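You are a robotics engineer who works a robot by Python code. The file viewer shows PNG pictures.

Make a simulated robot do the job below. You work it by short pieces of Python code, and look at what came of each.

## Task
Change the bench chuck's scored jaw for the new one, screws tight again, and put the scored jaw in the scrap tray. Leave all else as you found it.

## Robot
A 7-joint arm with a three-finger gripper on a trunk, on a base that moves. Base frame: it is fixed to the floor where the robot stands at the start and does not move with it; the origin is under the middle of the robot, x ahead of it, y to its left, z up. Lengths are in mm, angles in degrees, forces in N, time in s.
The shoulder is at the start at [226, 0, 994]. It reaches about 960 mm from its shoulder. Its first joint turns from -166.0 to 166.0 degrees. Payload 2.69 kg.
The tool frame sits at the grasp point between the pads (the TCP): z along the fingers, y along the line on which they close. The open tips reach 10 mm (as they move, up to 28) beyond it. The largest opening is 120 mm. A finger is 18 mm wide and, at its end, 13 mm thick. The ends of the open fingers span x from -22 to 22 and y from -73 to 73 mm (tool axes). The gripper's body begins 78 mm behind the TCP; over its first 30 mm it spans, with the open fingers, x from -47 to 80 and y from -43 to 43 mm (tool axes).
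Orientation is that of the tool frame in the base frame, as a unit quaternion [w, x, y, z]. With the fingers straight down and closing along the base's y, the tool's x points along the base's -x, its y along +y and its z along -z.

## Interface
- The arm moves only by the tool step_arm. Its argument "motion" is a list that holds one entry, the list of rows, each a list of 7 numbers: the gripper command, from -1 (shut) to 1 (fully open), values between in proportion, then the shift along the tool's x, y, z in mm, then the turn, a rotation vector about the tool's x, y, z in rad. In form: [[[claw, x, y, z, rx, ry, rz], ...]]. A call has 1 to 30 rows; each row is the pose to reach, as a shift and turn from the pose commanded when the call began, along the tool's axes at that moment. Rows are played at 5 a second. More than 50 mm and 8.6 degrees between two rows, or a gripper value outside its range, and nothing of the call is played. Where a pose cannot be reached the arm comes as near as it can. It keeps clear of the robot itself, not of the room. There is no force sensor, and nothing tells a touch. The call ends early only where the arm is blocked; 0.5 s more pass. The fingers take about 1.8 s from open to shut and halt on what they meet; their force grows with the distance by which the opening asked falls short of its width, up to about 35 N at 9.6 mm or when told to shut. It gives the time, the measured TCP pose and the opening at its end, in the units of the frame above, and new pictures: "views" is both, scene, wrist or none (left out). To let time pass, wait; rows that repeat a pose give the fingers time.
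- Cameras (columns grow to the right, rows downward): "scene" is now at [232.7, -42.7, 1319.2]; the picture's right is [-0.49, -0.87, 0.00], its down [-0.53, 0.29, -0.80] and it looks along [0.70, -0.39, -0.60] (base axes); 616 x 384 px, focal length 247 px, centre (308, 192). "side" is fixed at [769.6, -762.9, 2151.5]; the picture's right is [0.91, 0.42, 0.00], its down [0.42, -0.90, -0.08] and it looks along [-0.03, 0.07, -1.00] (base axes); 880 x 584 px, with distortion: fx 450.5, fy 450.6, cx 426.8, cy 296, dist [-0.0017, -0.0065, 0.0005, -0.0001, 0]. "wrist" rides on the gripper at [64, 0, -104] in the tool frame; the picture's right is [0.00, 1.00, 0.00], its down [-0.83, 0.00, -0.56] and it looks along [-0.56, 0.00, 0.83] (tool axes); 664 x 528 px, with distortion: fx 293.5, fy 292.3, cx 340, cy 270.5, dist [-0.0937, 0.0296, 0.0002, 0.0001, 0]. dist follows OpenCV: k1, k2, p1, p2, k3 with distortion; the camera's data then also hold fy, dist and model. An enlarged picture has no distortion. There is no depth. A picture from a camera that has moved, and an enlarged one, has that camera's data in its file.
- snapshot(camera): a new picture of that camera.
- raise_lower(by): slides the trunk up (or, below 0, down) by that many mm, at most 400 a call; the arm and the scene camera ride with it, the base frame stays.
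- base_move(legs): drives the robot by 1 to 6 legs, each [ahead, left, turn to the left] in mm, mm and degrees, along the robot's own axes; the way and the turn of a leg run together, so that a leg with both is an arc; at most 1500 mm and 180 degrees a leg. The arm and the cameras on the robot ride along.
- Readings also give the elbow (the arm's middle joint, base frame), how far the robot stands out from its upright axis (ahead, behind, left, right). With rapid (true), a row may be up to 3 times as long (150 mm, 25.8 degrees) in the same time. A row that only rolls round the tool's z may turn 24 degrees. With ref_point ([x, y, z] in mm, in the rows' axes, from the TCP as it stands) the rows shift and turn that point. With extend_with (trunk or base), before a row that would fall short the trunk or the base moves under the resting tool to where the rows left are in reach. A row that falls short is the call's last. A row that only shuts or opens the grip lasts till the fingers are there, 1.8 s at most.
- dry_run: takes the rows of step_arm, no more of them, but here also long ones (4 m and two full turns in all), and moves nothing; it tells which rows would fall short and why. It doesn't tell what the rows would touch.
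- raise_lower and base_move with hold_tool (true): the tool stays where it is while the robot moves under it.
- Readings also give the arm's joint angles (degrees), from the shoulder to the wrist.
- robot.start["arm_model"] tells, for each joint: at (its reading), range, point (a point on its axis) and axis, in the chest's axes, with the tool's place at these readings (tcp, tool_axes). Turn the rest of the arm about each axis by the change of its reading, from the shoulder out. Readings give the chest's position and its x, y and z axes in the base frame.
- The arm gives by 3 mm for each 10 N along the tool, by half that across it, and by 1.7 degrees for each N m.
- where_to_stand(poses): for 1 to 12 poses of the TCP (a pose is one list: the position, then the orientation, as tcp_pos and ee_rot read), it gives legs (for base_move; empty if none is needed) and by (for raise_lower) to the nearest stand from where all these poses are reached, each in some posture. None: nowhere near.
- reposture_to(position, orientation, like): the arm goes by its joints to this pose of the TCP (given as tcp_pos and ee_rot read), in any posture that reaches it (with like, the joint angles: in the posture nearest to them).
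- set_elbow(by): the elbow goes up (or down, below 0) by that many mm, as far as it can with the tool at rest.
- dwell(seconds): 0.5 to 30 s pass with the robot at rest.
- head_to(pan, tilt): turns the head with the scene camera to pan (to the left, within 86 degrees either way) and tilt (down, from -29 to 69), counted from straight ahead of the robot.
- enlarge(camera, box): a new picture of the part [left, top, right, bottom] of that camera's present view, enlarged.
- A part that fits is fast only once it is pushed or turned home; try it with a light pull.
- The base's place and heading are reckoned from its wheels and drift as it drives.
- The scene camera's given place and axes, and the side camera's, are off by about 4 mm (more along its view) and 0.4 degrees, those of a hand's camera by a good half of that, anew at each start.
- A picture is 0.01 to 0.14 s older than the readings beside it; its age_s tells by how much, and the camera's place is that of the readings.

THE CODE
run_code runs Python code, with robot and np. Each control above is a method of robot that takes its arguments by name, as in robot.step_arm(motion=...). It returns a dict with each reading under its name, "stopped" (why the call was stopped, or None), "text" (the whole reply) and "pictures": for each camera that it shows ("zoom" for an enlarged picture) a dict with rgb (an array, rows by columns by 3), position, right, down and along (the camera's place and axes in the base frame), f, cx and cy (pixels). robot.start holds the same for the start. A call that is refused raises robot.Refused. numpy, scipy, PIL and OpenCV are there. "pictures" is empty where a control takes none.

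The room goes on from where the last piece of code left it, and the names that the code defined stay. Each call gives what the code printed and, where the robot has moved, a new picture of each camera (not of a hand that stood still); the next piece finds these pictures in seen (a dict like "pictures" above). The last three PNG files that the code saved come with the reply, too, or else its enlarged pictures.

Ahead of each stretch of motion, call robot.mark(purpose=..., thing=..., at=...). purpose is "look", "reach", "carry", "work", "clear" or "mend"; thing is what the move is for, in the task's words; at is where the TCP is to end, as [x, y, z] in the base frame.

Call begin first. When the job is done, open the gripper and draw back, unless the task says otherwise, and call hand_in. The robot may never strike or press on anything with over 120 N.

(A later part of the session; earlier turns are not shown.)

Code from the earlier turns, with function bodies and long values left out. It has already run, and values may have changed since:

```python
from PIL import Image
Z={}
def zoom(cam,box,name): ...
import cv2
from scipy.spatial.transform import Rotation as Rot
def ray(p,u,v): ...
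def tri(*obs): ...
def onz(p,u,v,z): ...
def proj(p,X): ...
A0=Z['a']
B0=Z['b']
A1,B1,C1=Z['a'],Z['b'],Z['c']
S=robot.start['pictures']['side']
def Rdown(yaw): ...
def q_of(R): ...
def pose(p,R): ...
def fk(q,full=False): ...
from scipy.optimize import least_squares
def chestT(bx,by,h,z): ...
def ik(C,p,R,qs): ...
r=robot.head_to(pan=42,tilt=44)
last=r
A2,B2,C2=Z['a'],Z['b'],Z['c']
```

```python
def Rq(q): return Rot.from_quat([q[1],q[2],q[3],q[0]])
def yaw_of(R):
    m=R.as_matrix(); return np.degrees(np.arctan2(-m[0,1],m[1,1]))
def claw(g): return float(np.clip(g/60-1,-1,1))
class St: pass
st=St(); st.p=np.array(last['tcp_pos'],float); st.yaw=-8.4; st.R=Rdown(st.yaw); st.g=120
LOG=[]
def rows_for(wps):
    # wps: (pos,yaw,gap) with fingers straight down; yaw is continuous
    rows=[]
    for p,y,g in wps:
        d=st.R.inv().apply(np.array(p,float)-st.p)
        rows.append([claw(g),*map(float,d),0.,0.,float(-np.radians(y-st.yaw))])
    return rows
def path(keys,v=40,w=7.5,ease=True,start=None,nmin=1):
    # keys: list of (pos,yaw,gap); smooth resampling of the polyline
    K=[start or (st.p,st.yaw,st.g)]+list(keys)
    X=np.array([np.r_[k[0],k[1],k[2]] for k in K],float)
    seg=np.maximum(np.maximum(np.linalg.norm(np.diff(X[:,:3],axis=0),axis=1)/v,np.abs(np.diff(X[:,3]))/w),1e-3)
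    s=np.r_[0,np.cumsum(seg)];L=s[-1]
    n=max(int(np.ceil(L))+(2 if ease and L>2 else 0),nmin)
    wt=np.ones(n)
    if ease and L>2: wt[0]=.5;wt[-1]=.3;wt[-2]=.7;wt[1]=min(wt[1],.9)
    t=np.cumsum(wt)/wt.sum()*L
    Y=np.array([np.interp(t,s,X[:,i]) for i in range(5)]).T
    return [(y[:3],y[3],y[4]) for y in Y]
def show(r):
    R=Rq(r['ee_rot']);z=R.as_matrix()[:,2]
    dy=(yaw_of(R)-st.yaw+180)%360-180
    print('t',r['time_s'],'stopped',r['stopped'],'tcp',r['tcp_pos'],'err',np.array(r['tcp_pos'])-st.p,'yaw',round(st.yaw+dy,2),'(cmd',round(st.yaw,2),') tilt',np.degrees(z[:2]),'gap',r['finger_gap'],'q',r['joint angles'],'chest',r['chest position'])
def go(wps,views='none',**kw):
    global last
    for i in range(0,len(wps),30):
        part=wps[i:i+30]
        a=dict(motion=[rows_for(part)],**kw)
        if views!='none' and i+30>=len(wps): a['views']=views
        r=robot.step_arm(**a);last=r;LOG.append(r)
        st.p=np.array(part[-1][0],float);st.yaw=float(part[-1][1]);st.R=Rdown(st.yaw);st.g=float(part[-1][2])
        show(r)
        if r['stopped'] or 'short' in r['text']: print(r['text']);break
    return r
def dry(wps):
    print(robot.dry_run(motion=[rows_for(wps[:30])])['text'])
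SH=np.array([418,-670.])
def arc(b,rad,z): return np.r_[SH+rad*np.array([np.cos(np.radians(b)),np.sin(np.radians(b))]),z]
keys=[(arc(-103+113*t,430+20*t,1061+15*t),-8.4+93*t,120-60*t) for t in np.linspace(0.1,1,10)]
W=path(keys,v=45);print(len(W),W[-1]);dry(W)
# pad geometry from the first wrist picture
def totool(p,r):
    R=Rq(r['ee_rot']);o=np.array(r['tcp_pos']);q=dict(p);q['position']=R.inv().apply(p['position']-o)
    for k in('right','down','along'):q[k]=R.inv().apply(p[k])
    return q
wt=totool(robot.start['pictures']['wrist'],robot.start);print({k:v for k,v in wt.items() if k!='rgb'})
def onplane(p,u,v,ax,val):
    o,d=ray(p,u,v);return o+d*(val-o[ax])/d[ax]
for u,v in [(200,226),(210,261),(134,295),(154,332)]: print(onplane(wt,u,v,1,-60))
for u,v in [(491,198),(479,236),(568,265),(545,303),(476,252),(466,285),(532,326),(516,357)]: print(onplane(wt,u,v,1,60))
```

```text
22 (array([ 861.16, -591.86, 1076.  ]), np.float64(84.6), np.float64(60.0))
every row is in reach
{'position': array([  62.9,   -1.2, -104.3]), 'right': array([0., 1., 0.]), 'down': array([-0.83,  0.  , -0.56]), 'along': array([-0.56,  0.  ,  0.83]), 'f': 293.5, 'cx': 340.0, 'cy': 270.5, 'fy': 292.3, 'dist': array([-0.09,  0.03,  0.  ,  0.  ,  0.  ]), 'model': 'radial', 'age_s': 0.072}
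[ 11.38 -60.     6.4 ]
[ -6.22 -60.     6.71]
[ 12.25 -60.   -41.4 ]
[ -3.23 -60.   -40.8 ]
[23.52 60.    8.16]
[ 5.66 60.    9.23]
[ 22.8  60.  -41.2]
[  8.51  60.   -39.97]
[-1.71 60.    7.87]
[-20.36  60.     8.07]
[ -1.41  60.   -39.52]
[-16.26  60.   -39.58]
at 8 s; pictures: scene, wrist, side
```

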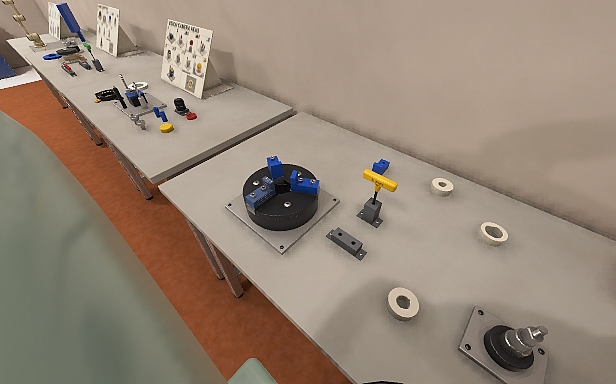

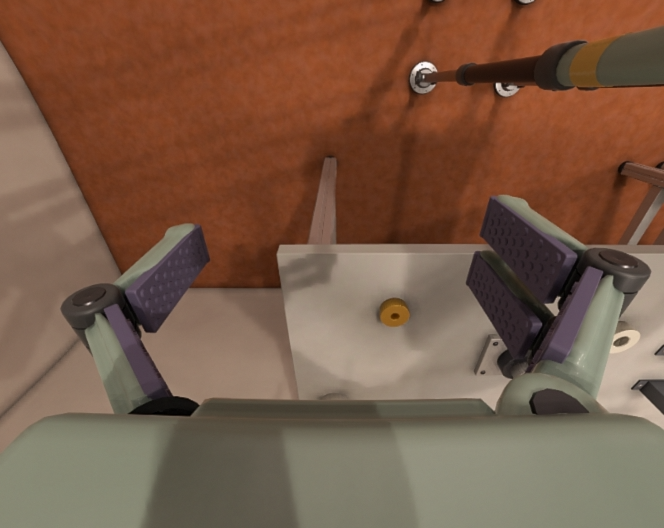

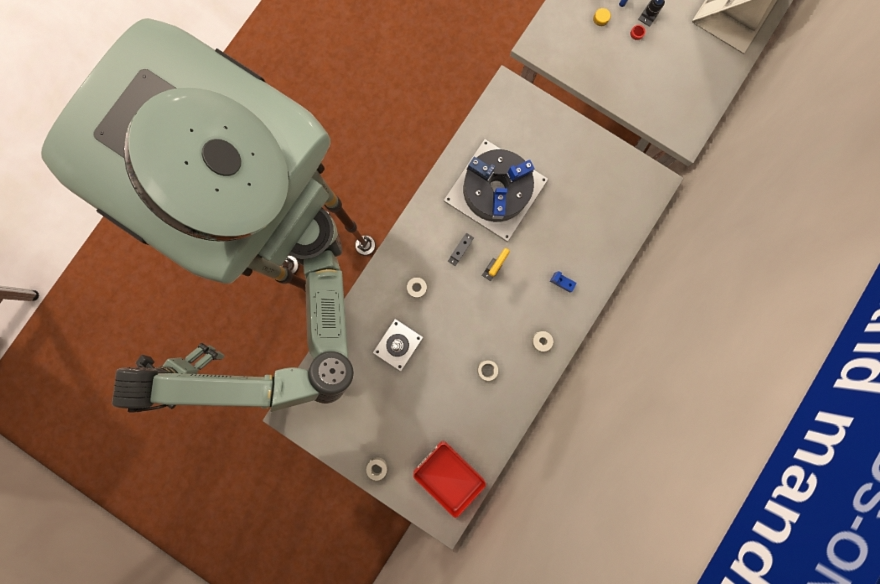

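```python
robot.mark(purpose='reach',thing='hex key',at=[863,-514,978])
r=go(W,views='wrist');R1=r;W1=r['pictures']['wrist']
for n,X in dict(key=[863,-514,980],o=[692,-275,934],blk=[756,-497,857]).items(): print(n,proj(W1,X))
```

```text
t 12.9 stopped None tcp [860.6, -592.2, 1076.8] err [-0.56 -0.34  0.8 ] yaw 84.73 (cmd 84.6 ) tilt [0.25 0.07] gap 60.2 q [-71.4, 110.2, 64.6, 97.3, 65.3, 110.8, 52.0] chest [317.9, -655.1, 1031.7]
key [346.2  277.33]
o [476.93 385.41]
blk [433.63 224.21]
at 13 s; pictures: scene, wrist, side
```

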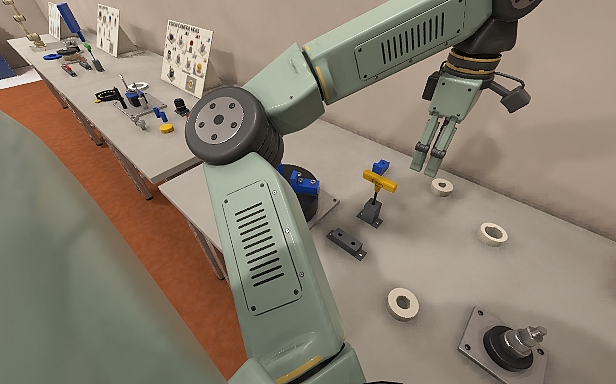

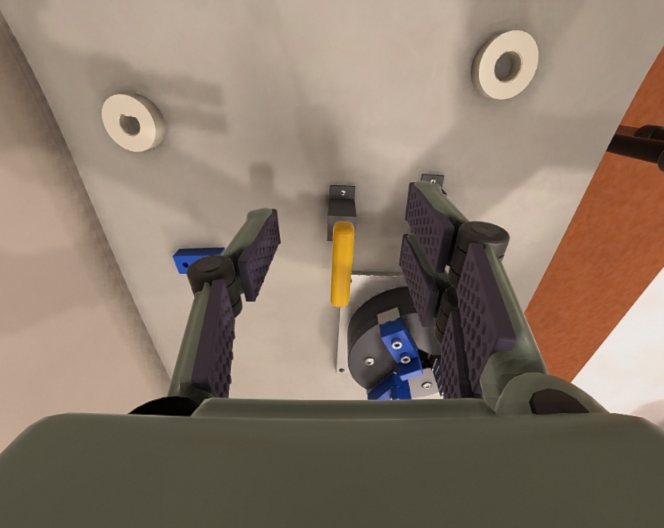

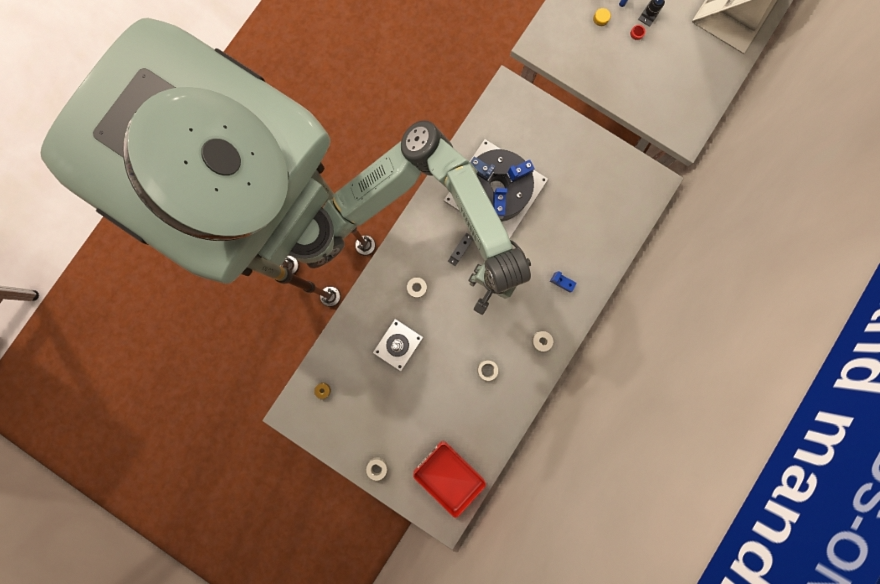

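```python
K1=zoom('wrist',[280,175,410,320],'a')
S1=zoom('scene',[350,110,470,230],'c')
r=go(path([([865,-530,1050],84.6,52),([865.5,-515,1030],84.6,50)],v=30),views='wrist');R2=r
K2=zoom('wrist',[260,110,420,290],'b')
```

```text
a 3.55 times; it has an f, cx and cy of its own (524, 664, 3) {'position': array([ 855.3, -655.5, 1180.8]), 'right': array([-1.  ,  0.09, -0.  ]), 'down': array([0.07, 0.83, 0.56]), 'along': array([ 0.05,  0.55, -0.83]), 'f': 1042.4, 'cx': 313.9, 'cy': 345.6, 'age_s': 0.068}
c 3.20 times; it has an f, cx and cy of its own (384, 616, 3) {'position': array([ 417.3, -614.1, 1346.6]), 'right': array([ 0.56, -0.83,  0.  ]), 'down': array([-0.58, -0.39, -0.72]), 'along': array([ 0.6 ,  0.4 , -0.69]), 'f': 791.7, 'cx': -18.4, 'cy': 262.4, 'age_s': 0.085}
t 14.5 stopped None tcp [864.1, -515.5, 1029.6] err [-1.4 -0.5 -0.4] yaw 84.57 (cmd 84.6 ) tilt [0.08 0.08] gap 50.9 q [-79.4, 107.1, 69.6, 97.6, 69.6, 106.9, 62.8] chest [319.1, -655.5, 1031.1]
b 2.81 times; it has an f, cx and cy of its own (524, 664, 3) {'position': array([ 858.4, -578.2, 1132. ]), 'right': array([-1.  ,  0.09, -0.  ]), 'down': array([0.07, 0.83, 0.56]), 'along': array([ 0.05,  0.55, -0.83]), 'f': 824.3, 'cx': 331.9, 'cy': 468.1, 'age_s': 0.077}
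at 15 s; pictures: scene, wrist, side, a.png, c.png, b.png
```

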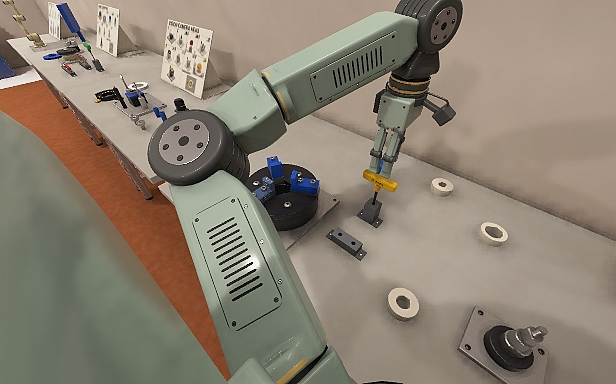

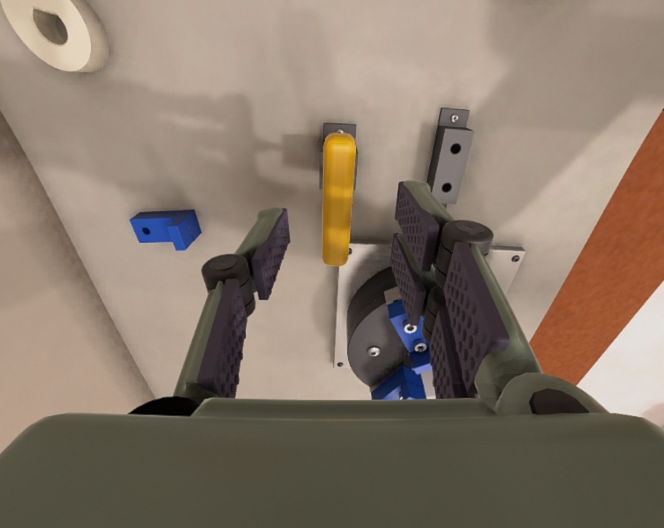

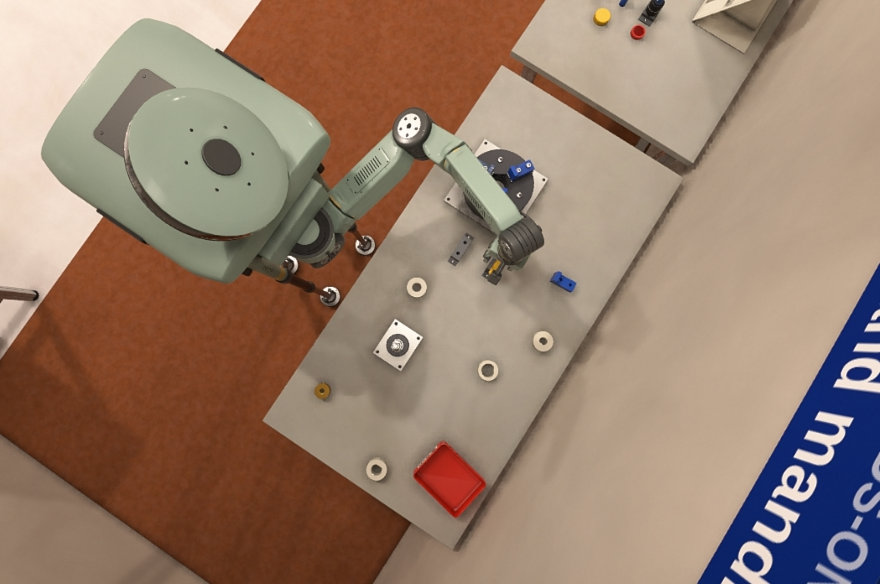

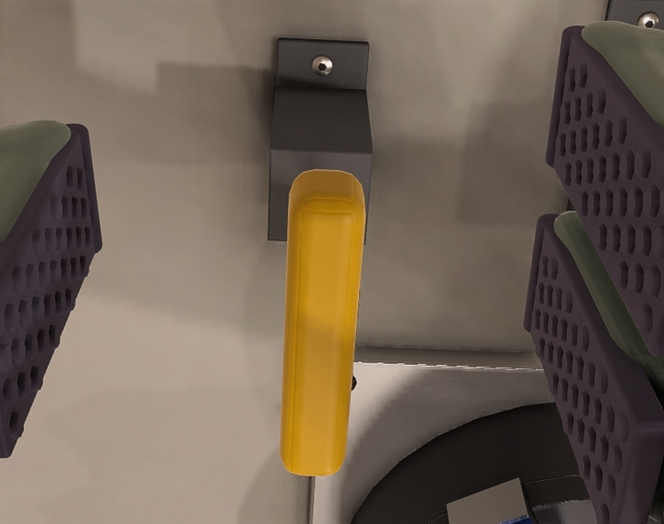

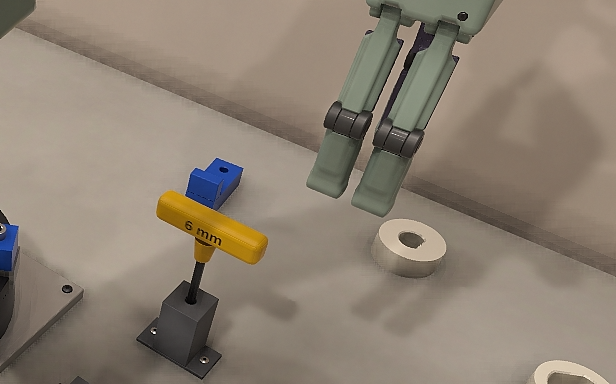

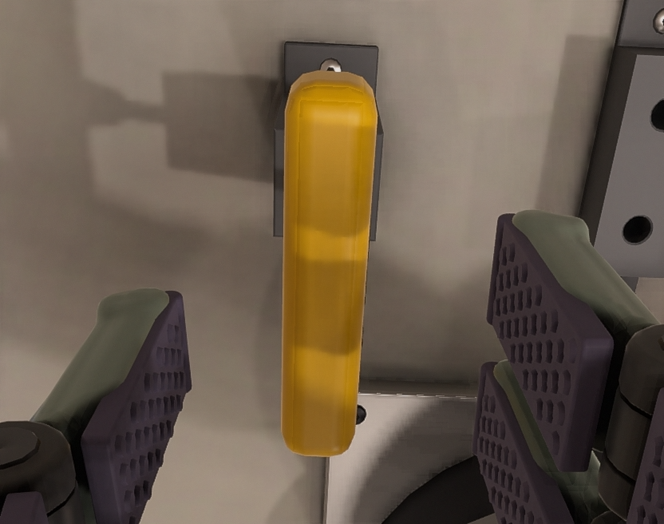

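```python
from scipy import ndimage as ndi
def projN(p,X):
    d=np.asarray(X,float)-p['position'];z=d@p['along'];x=d@p['right']/z;y=d@p['down']/z
    if 'dist' in p:
        k1,k2,p1,p2,k3=p['dist']; r2=x*x+y*y; s=1+k1*r2+k2*r2**2+k3*r2**3
        x,y=x*s+2*p1*x*y+p2*(r2+2*x*x), y*s+p1*(r2+2*y*y)+2*p2*x*y
    return np.stack([p['cx']+p['f']*x,p['cy']+p.get('fy',p['f'])*y],-1)
def ymask(p):
    h=cv2.cvtColor(p['rgb'],cv2.COLOR_RGB2HSV);m=(h[...,0]>12)&(h[...,0]<32)&(h[...,1]>130)&(h[...,2]>90)
    l,n=ndi.label(m);return l==1+np.argmax(np.bincount(l.ravel())[1:])
sph=np.array([[np.cos(a)*np.cos(b),np.sin(a)*np.cos(b),np.sin(b)] for a in np.linspace(0,2*np.pi,24,endpoint=False) for b in np.linspace(-np.pi/2,np.pi/2,13)])
cor=np.array([[a,b,c] for a in(-1,1) for b in(-1,1) for c in(-1,1)])
def rbox(c,R,dim,rad): return R.apply(((cor*(np.array(dim)/2-rad))[:,None]+sph*rad).reshape(-1,3))+c
DIR=np.array([[np.cos(a),np.sin(a)] for a in np.linspace(0,2*np.pi,72,endpoint=False)])
def supp(p):
    v,u=np.nonzero(ymask(p));return (np.c_[u,v]@DIR.T).max(0)+.5
su=[supp(K1),supp(K2)]
def f(x):
    P=rbox(x[:3],Rot.from_euler('zyx',[x[3],0,0],degrees=True),x[4:7],x[7])
    return np.r_[np.concatenate([(projN(p,P)@DIR.T).max(0)-s for p,s in zip([K1,K2],su)]),(x[6]-24)*.5]
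s=least_squares(f,[864,-514,970,84.6,80,18,24,5]);print(s.x,np.std(s.fun))
print('stand screw',tri((K1,322,65),(K2,330,68)))
print('stand top near corners',tri((K1,270,151),(K2,275,129)),tri((K1,372,153),(K2,382,131)),tri((K1,268,239),(K2,274,235)),tri((K1,365,243),(K2,376,240)))
L2a=zoom('wrist',[410,100,530,270],'a');L2b=zoom('wrist',[120,195,215,260],'b');L2c=zoom('wrist',[325,235,435,375],'c')
```

```text
[ 866.49 -514.52  962.85   82.14   78.06   17.18   27.27    5.79] 1.3689216656294987
stand screw (array([ 863.52, -537.01,  831.69]), array([0.23, 0.23]))
stand top near corners (array([ 879.82, -530.25,  885.69]), array([0.53, 0.53])) (array([ 849.45, -527.15,  886.29]), array([0.16, 0.16])) (array([ 883.98, -499.99,  884.82]), array([0.42, 0.42])) (array([ 853.2 , -495.63,  884.51]), array([0.37, 0.37]))
a 2.89 times; it has an f, cx and cy of its own (524, 664, 3) {'position': array([ 858.4, -578.2, 1132. ]), 'right': array([-1.  ,  0.09, -0.  ]), 'down': array([0.07, 0.83, 0.56]), 'along': array([ 0.05,  0.55, -0.83]), 'f': 847.2, 'cx': -60.9, 'cy': 525.0, 'age_s': 0.077}
b 6.34 times; it has an f, cx and cy of its own (524, 664, 3) {'position': array([ 858.4, -578.2, 1132. ]), 'right': array([-1.  ,  0.09, -0.  ]), 'down': array([0.07, 0.83, 0.56]), 'along': array([ 0.05,  0.55, -0.83]), 'f': 1860.8, 'cx': 1470.0, 'cy': 549.1, 'age_s': 0.077}
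c 3.66 times; it has an f, cx and cy of its own (524, 664, 3) {'position': array([ 858.4, -578.2, 1132. ]), 'right': array([-1.  ,  0.09, -0.  ]), 'down': array([0.07, 0.83, 0.56]), 'along': array([ 0.05,  0.55, -0.83]), 'f': 1073.2, 'cx': 182.4, 'cy': 131.6, 'age_s': 0.077}
at 15 s; pictures: a.png, b.png, c.png
```

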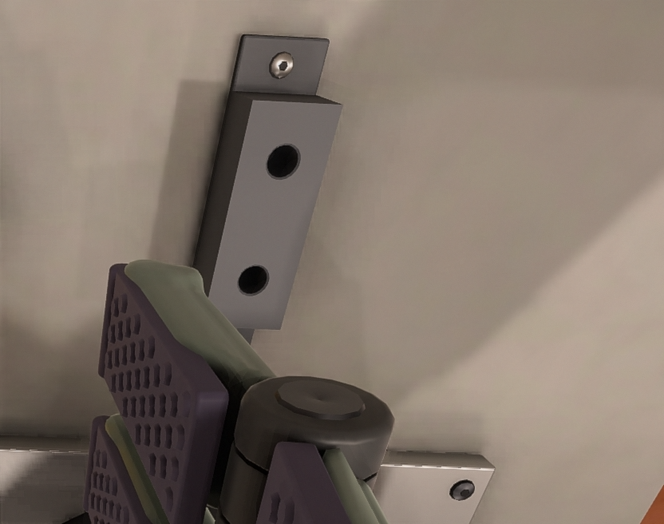

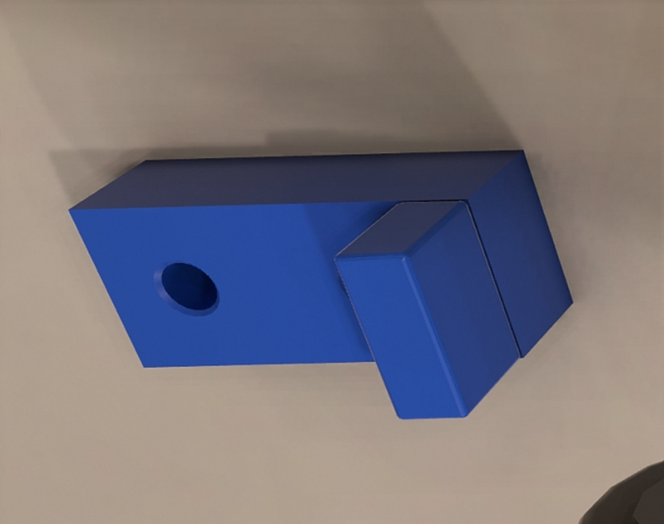

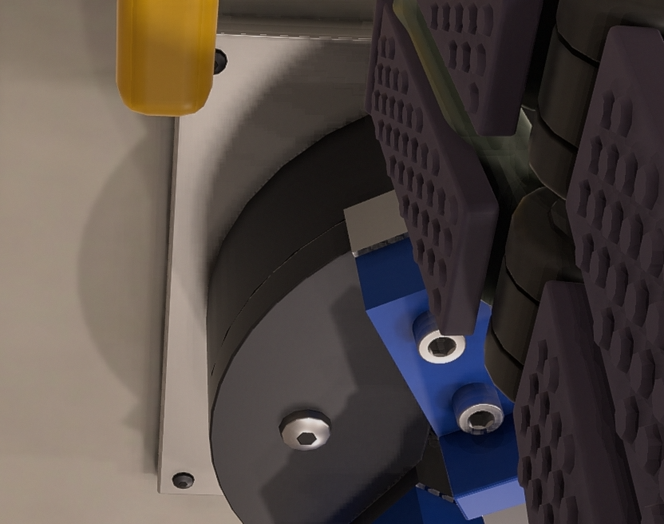

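```python
ang=np.arcsin(0.5555)
CN=np.array([[0,1,0],[-np.cos(ang),0,-np.sin(ang)],[-np.sin(ang),0,np.cos(ang)]]).T  # columns right,down,along in the tool frame
for p,r in [(robot.start['pictures']['wrist'],robot.start),(K1,R1),(K2,R2)]:
    t=totool(p,r);print(t['position'],np.degrees(Rot.from_matrix(np.c_[t['right'],t['down'],t['along']]@CN.T).as_rotvec()))
def camtool(intr,he):
    M=Rot.from_rotvec(np.radians(he[3:6])).as_matrix()@CN
    q={k:intr[k] for k in('f','cx','cy','fy','dist','rgb') if k in intr};q.update(position=np.array([64,0,-104.])+he[:3],right=M[:,0],down=M[:,1],along=M[:,2]);return q
Ia=dict(f=616.4,cx=-122.9,cy=228.9);Ib=dict(f=616.2,cx=778.7,cy=183.3)
FO=[(Ia,0,22,59.9,203,71),(Ia,0,4,59.9,177,151),(Ia,0,-4,59.9,167,188),(Ia,0,-22,59.9,146,259),(Ib,0,9,-59.9,479,85),(Ib,0,-9,-59.9,500,163),
(K1,1,9,-30.1,87,126),(K1,1,-9,-30.1,102,248),(K1,1,22,30.1,565,28),(K1,1,4,30.1,546,165),(K1,1,-4,30.1,540,216),(K1,1,-22,30.1,524,329),
(K2,2,9,-25.4,183,292),(K2,2,-9,-25.4,191,390),(K2,2,22,25.4,500,215),(K2,2,4,25.4,487,321),(K2,2,-4,25.4,484,364),(K2,2,-22,25.4,472,453)]
def f(x):
    e=[(proj(camtool(I,x[:6]),[a,b,x[6+k]])-[u,v])/I['f']*140/0.3 for I,k,a,b,u,v in FO]
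    return np.r_[np.ravel(e),x[:3]/2,x[3:6]/.25,(x[6]-9.5)/1]
s=least_squares(f,np.r_[np.zeros(6),10,25,26]);print(s.x,s.fun)
```

```text
[  62.9   -1.2 -104.3] [ 0.05  0.02 -0.18]
[  63.35   -0.97 -104.1 ] [-0.11 -0.02 -0.24]
[  62.81   -0.4  -102.49] [ 0.02  0.08 -0.25]
[-3.31 -0.91  1.38 -0.03 -0.08 -0.15  9.16 25.43 26.24] [ 0.48 -2.58  0.1   2.72 -0.25  0.69 -0.31 -0.67 -0.27 -0.03  0.97 -0.38  0.09  0.22  0.23  0.46  0.09 -0.34  0.27 -0.75 -0.37  0.74  0.02 -0.32
 -0.54  0.58  0.61 -0.23 -0.3  -0.16  0.05  0.52 -1.05  0.43  0.03 -0.56 -1.65 -0.46  0.69 -0.11 -0.32 -0.6  -0.34]
at 15 s; pictures: none, as the robot has not moved
```

```python
r=go(path([([867,-512,1005],82.1,44),([867,-512,973],82.1,34)],v=22)+[([867,-512,973],82.1,0)],views='both');R3=r;W3=r['pictures']['wrist']
K3=zoom('wrist',[260,100,420,330],'a');S3=zoom('scene',[345,140,415,232],'b')
```

```text
t 16.7 stopped None tcp [867.4, -512.5, 972.5] err [ 0.4 -0.5 -0.5] yaw 82.13 (cmd 82.1 ) tilt [-0.08  0.09] gap 18.0 q [-81.0, 104.4, 75.0, 102.0, 72.5, 101.3, 64.9] chest [318.2, -654.7, 1030.0]
a 2.20 times; it has an f, cx and cy of its own (524, 664, 3) {'position': array([ 858.6, -576.2, 1075.6]), 'right': array([-0.99,  0.13,  0.  ]), 'down': array([0.11, 0.82, 0.56]), 'along': array([ 0.07,  0.55, -0.83]), 'f': 645.6, 'cx': 332.0, 'cy': 390.7, 'age_s': 0.066}
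b 4.17 times; it has an f, cx and cy of its own (384, 616, 3) {'position': array([ 417.3, -614. , 1344.4]), 'right': array([ 0.56, -0.83,  0.  ]), 'down': array([-0.58, -0.39, -0.72]), 'along': array([ 0.6 ,  0.4 , -0.69]), 'f': 1032.6, 'cx': 7.5, 'cy': 217.0, 'age_s': 0.083}
at 17 s; pictures: scene, wrist, side, a.png, b.png
```

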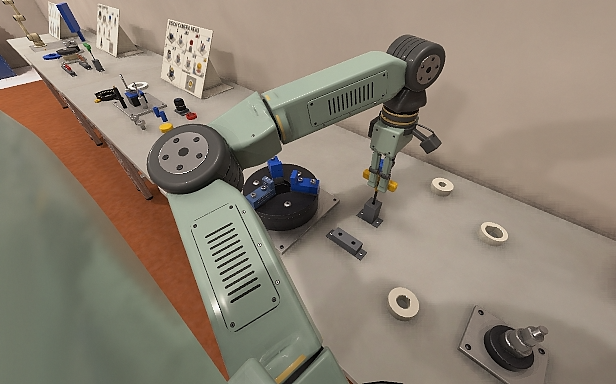

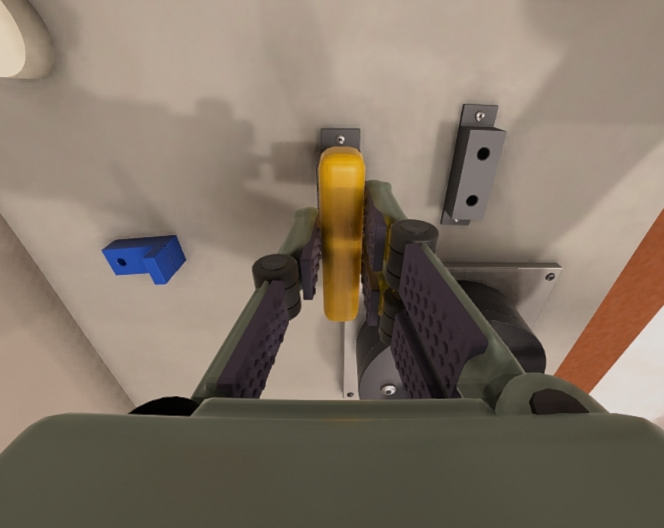

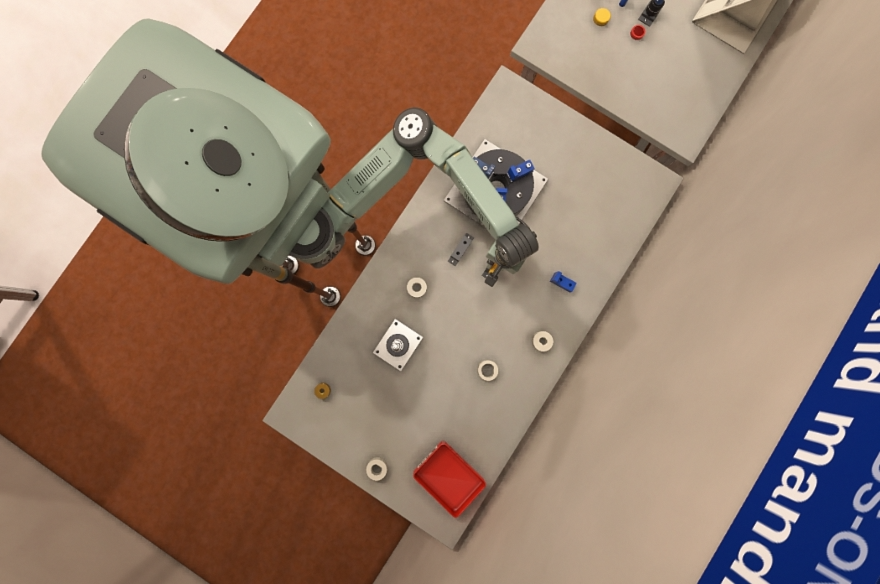

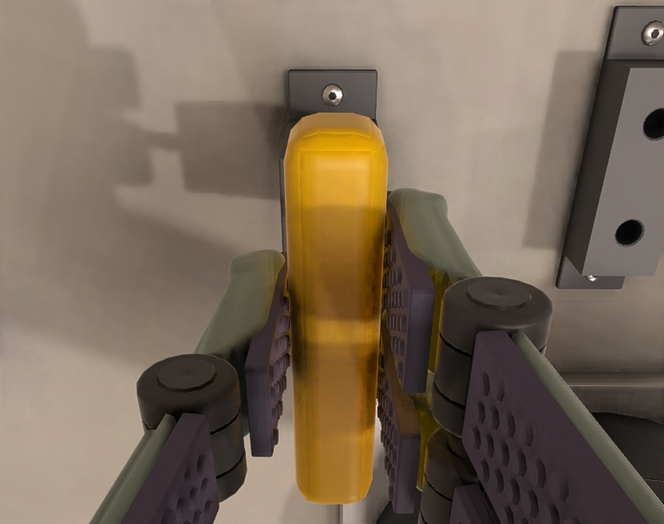

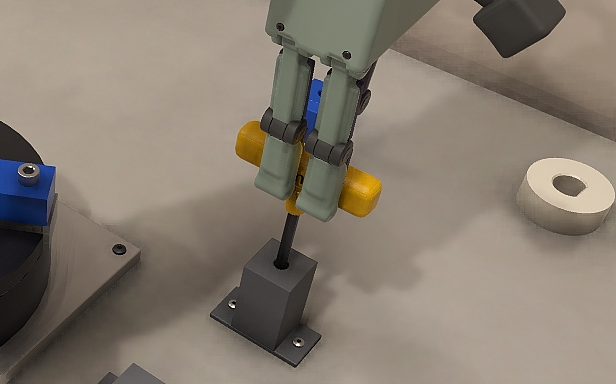

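```python
L3a=zoom('wrist',[430,95,575,290],'a');L3b=zoom('wrist',[95,225,195,295],'b')
S3b=zoom('scene',[345,170,410,232],'s3b');S3c=zoom('scene',[235,150,370,262],'s3c')
KEYGRIP=np.array([867,-512,973.])
robot.mark(purpose='carry',thing='hex key',at=[695,-274,1070])
r=go(path([([867,-512,1065],82.1,0)],v=25),views='both');R4=r;W4=r['pictures']['wrist']
S4=zoom('scene',[350,140,415,215],'c');L4a=zoom('wrist',[400,80,530,260],'l4a')
```

```text
a 2.49 times; it has an f, cx and cy of its own (524, 664, 3) {'position': array([ 858.6, -576.2, 1075.6]), 'right': array([-0.99,  0.13,  0.  ]), 'down': array([0.11, 0.82, 0.56]), 'along': array([ 0.07,  0.55, -0.83]), 'f': 732.0, 'cx': -96.0, 'cy': 472.0, 'age_s': 0.066}
b 5.96 times; it has an f, cx and cy of its own (524, 664, 3) {'position': array([ 858.6, -576.2, 1075.6]), 'right': array([-0.99,  0.13,  0.  ]), 'down': array([0.11, 0.82, 0.56]), 'along': array([ 0.07,  0.55, -0.83]), 'f': 1749.5, 'cx': 1548.0, 'cy': 328.5, 'age_s': 0.066}
s3b 6.19 times; it has an f, cx and cy of its own (384, 616, 3) {'position': array([ 417.3, -614. , 1344.4]), 'right': array([ 0.56, -0.83,  0.  ]), 'down': array([-0.58, -0.39, -0.72]), 'along': array([ 0.6 ,  0.4 , -0.69]), 'f': 1532.2, 'cx': -122.5, 'cy': 136.3, 'age_s': 0.083}
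s3c 3.43 times; it has an f, cx and cy of its own (384, 616, 3) {'position': array([ 417.3, -614. , 1344.4]), 'right': array([ 0.56, -0.83,  0.  ]), 'down': array([-0.58, -0.39, -0.72]), 'along': array([ 0.6 ,  0.4 , -0.69]), 'f': 848.2, 'cx': 326.9, 'cy': 144.0, 'age_s': 0.083}
t 18.2 stopped None tcp [866.9, -512.8, 1065.5] err [-0.1 -0.8  0.5] yaw 82.13 (cmd 82.1 ) tilt [-0.08  0.09] gap 18.0 q [-78.6, 111.3, 68.7, 92.8, 66.5, 108.7, 67.4] chest [318.2, -654.8, 1030.0]
c 5.12 times; it has an f, cx and cy of its own (384, 616, 3) {'position': array([ 417.3, -614.1, 1344.4]), 'right': array([ 0.56, -0.83, -0.  ]), 'down': array([-0.58, -0.39, -0.72]), 'along': array([ 0.6 ,  0.4 , -0.69]), 'f': 1266.7, 'cx': -73.4, 'cy': 266.2, 'age_s': 0.076}
l4a 2.71 times; it has an f, cx and cy of its own (524, 664, 3) {'position': array([ 858.9, -576.8, 1169.3]), 'right': array([-0.99,  0.13, -0.  ]), 'down': array([0.11, 0.82, 0.56]), 'along': array([ 0.07,  0.55, -0.83]), 'f': 794.0, 'cx': -23.8, 'cy': 552.2, 'age_s': 0.092}
at 18 s; pictures: scene, wrist, side, s3c.png, c.png, l4a.png
```

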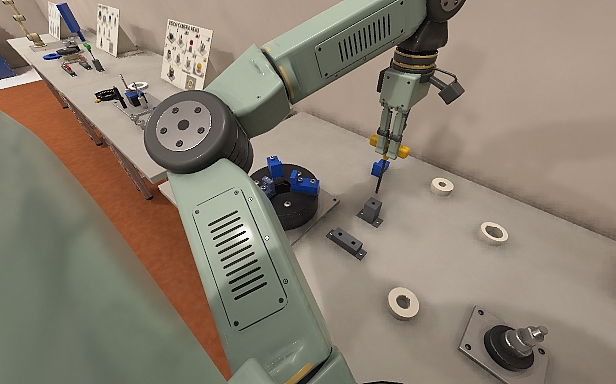

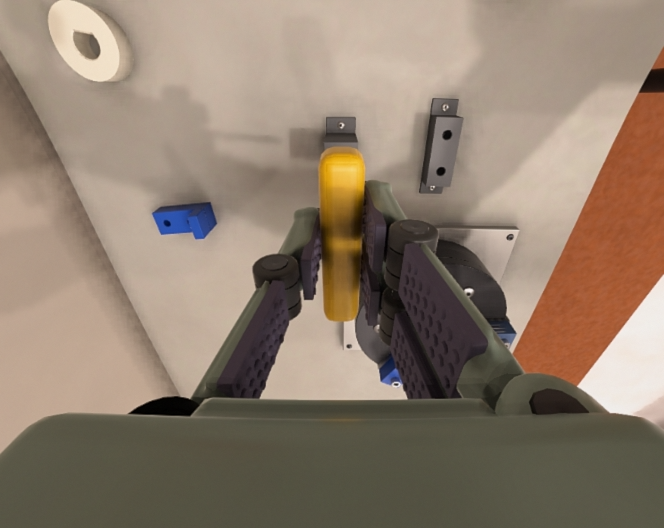

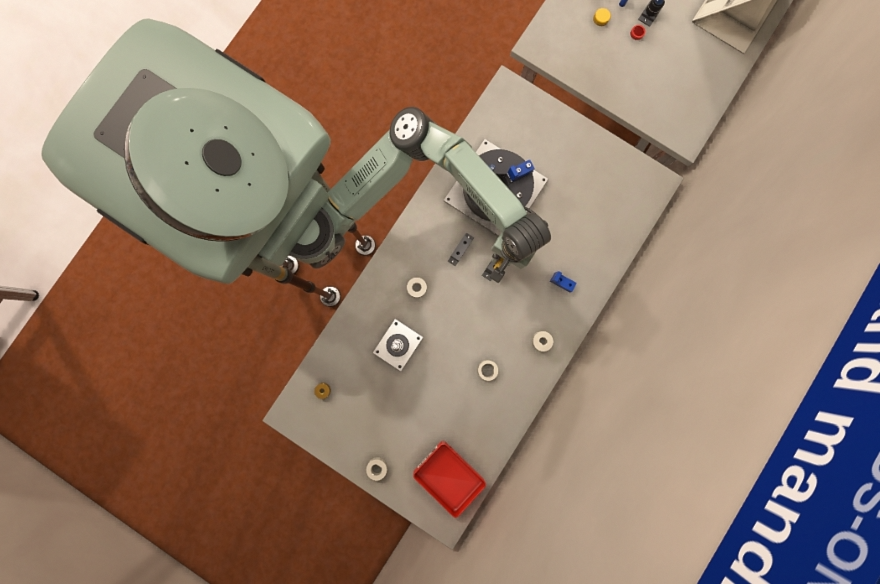

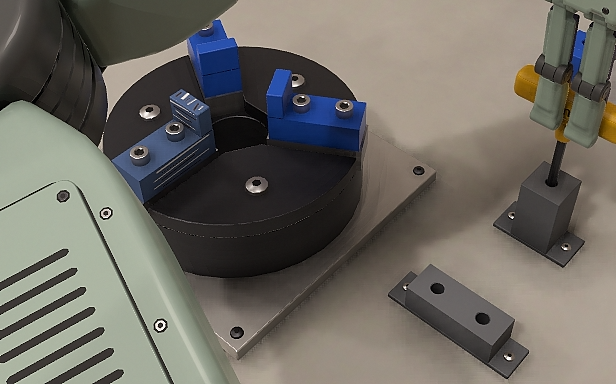

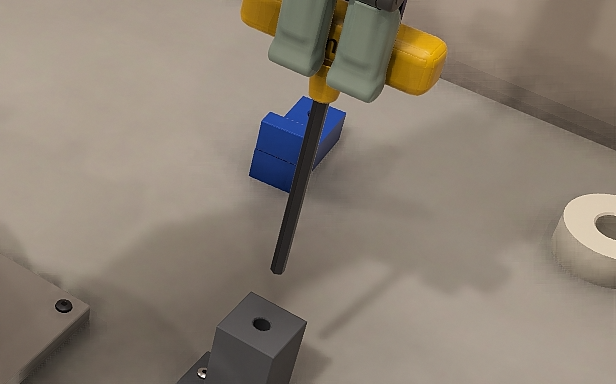

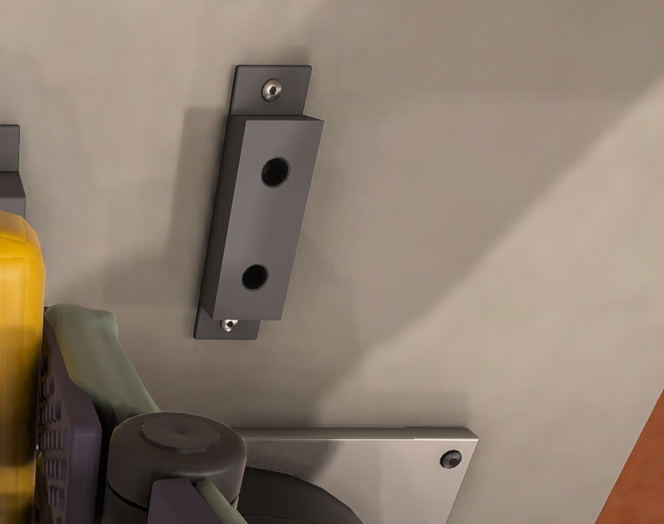

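```python
S4t=zoom('scene',[362,165,396,199],'a')
def crop(p,u,v,h,s=4,gamma=1):
    M=np.array([[s,0,-(u-h)*s],[0,s,-(v-h)*s]],float)
    im=cv2.warpAffine(p['rgb'],M,(2*h*s,2*h*s),flags=cv2.INTER_CUBIC)
    return (255*(im/255.)**gamma).astype(np.uint8)
Image.fromarray(crop(S4t,280,250,80,5,.5)).save('b.png')
Image.fromarray(np.hstack([crop(A0,318,220,40,6),crop(A0,441,298,40,6)])).save('c.png')
```

```text
a 11.29 times; it has an f, cx and cy of its own (384, 616, 3) {'position': array([ 417.3, -614.1, 1344.4]), 'right': array([ 0.56, -0.83, -0.  ]), 'down': array([-0.58, -0.39, -0.72]), 'along': array([ 0.6 ,  0.4 , -0.69]), 'f': 2794.1, 'cx': -493.9, 'cy': 304.9, 'age_s': 0.076}
at 18 s; pictures: a.png, b.png, c.png
```

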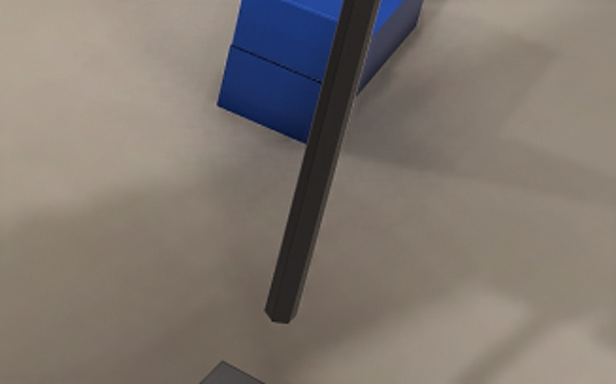

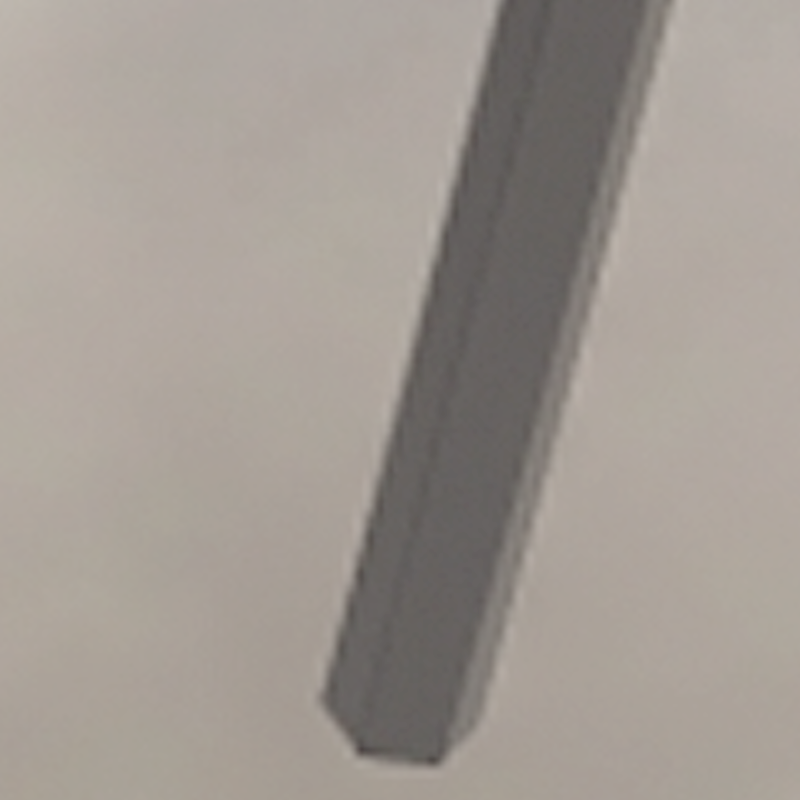

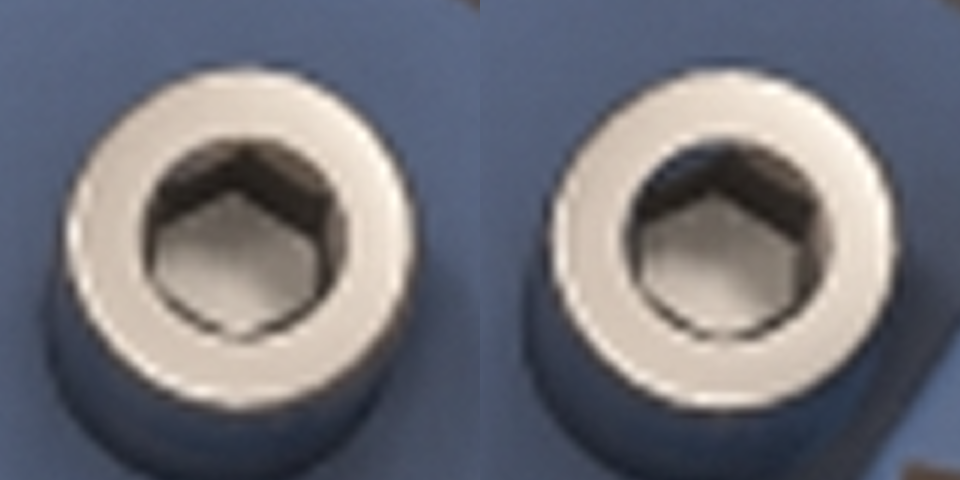

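```python
def onaxis(p,u,v,xy):
    o,d=ray(p,u,v);t=((np.array(xy)-o[:2])@d[:2])/(d[:2]@d[:2]);return o+t*d
h=onaxis(S4,261,324,[866.8,-511]);t=onaxis(S4t,281,314,[866.8,-511]);print(h,t,t[2]-h[2])
print('block holes wrist',tri((L2a,283,161),(L4a,275,172),(K3,656,123)),tri((L2a,253,280),(L4a,255,276),(K3,629,232)))
print('block holes wrist+scene',tri((L2a,283,161),(C2,357,196)),tri((L2a,253,280),(C2,246,122)))
print('2nd jaw outer screw',tri((L2c,442,346),(S3c,345,106)),'inner',tri((L2c,479,417),(S3c,302,100)))
W=path([([862,-505,1090],80,0),([800,-420,1105],60,0),([715,-300,1102],28,0),([694,-274,1092],22,0)],v=40);print(len(W));dry(W)
```

```text
[ 867.11 -512.39  890.02] [ 867.36 -513.52  927.33] 37.31458535738443
block holes wrist (array([ 751.74, -513.4 ,  834.84]), array([0.16, 0.37, 0.26])) (array([ 759.21, -476.89,  841.68]), array([0.23, 0.43, 0.21]))
block holes wrist+scene (array([ 757.81, -516.25,  851.98]), array([0.73, 0.73])) (array([ 762.76, -479.07,  851.94]), array([1.12, 1.12]))
2nd jaw outer screw (array([ 810.5 , -369.28,  932.95]), array([3.23, 3.23])) inner (array([ 798.96, -339.16,  931.86]), array([3.73, 3.73]))
11
every row is in reach
at 18 s; pictures: scene, wrist, side
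```

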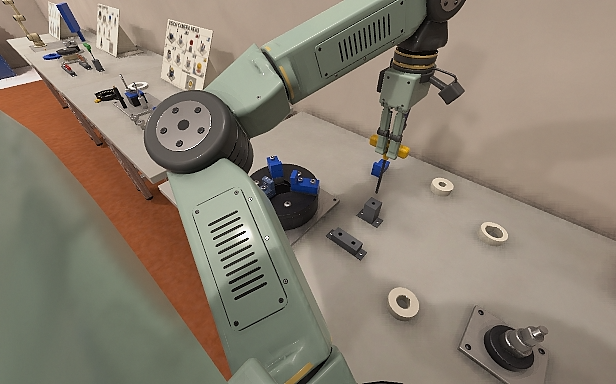

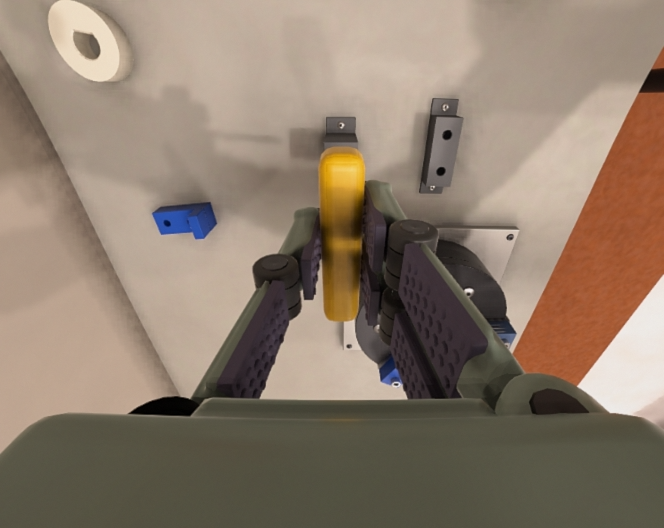

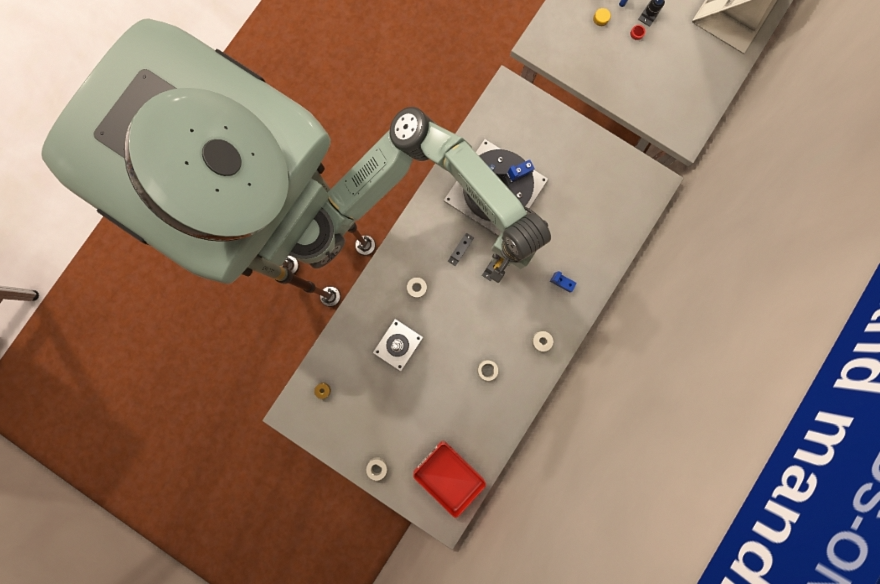

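```python
r=go(path([([862,-505,1092],80,0),([800,-420,1106],60,0),([745,-343,1105],40,0)],v=40),views='both');R5=r;W5=r['pictures']['wrist']
def zat(cam,p,X,h,name):
    u,v=proj(p,X);H,Wd=p['rgb'].shape[:2];hw=h*Wd/H
    return zoom(cam,[int(round(u-hw)),int(round(v-h)),int(round(u+hw)),int(round(v+h))],name)
def zoom(cam,box,name):
    r=robot.enlarge(camera=cam,box=box); p=r['pictures']['zoom']; Z[name]=p
    if name: Image.fromarray(p['rgb']).save(name+'.png')
    return p
L5=zat('wrist',W5,[712,-275,930],55,'a')
S5=zat('scene',r['pictures']['scene'],[728,-308,945],40,'b')
D5=zat('side',S,[728,-308,945],48,'c')
```

```text
t 20.5 stopped None tcp [743.8, -343.7, 1105.4] err [-1.2 -0.7  0.4] yaw 39.99 (cmd 40.0 ) tilt [ 0.25 -0.03] gap 0.0 q [-103.1, 111.1, 62.5, 90.8, 66.1, 114.9, 133.2] chest [318.3, -654.7, 1030.4]
at 20 s; pictures: scene, wrist, side, a.png, b.png, c.png
```

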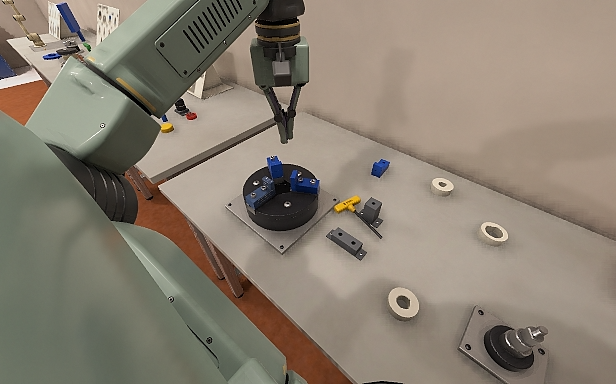

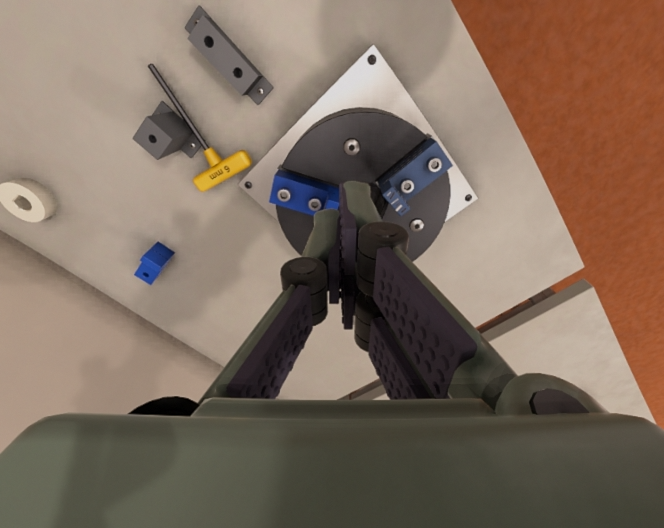

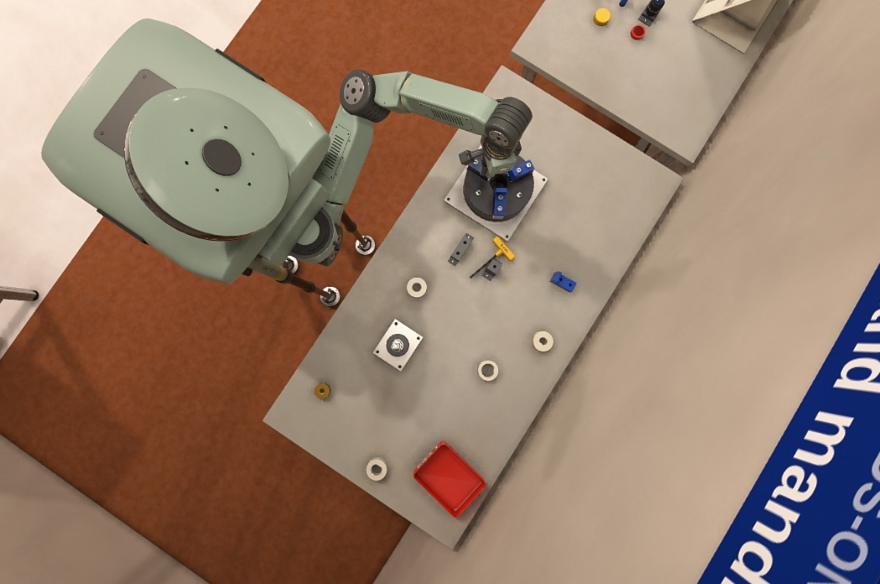

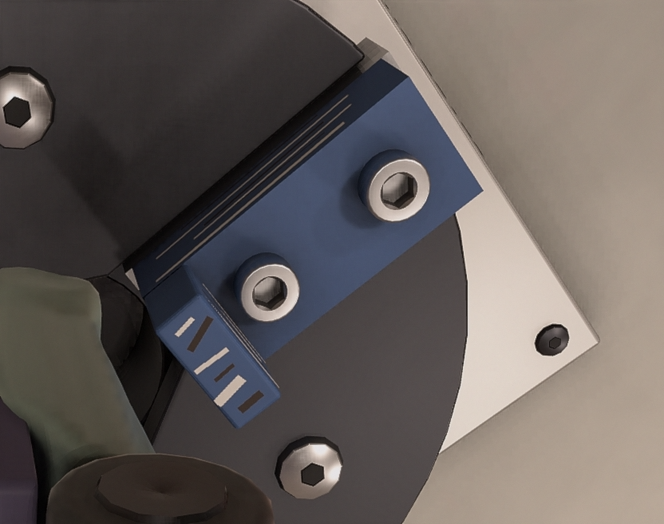

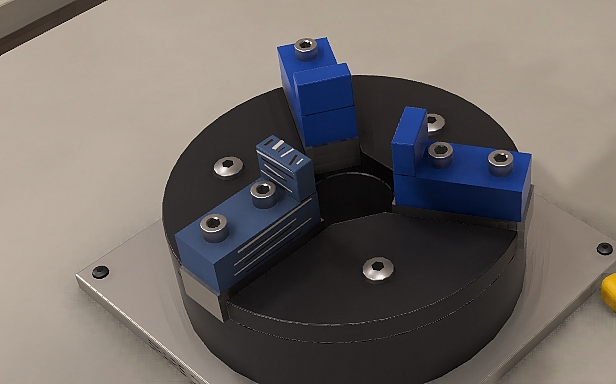

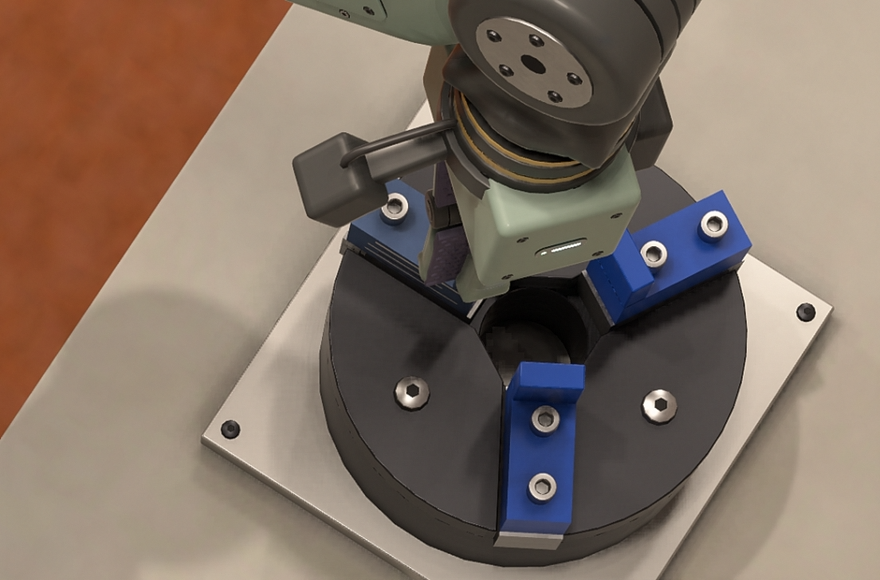

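```python
print(R5['text'])
print(set(claw(w[2]) for w in path([([862,-505,1092],80,0),([800,-420,1106],60,0),([745,-343,1105],40,0)],v=40,start=([867,-512,1065],82.1,0.0))))
M5=zoom('wrist',[120,50,285,205],'a')
M5s=zoom('scene',[322,185,392,245],'b')
M5d=zoom('side',[455,225,535,290],'c')
```

```text
time_s: 20.5
tcp_pos: [743.8, -343.7, 1105.4]
ee_rot: [0.002, -0.342, 0.94, -0.001]
finger_gap: 0.0
joint angles: [-103.1, 111.1, 62.5, 90.8, 66.1, 114.9, 133.2]
elbow: [421.2, -337.6, 1173.9]
joints allow a turn about the tool's z of: [30.0, 0.0]
trunk travel left (down, up): [-607.0, 6.0]
robot x, y, heading: [194.1, -637.4, -8.4]
stands out: [550.0, 306.0, 425.0, 306.0]
chest position: [318.3, -654.7, 1030.4]
chest axes: [[0.9895, -0.1447, -0.0001], [0.1447, 0.9895, 0.0001], [0.0001, -0.0001, 1.0]]
head pan, tilt: [42.0, 43.9]
{-1.0}
at 20 s; pictures: a.png, b.png, c.png
```

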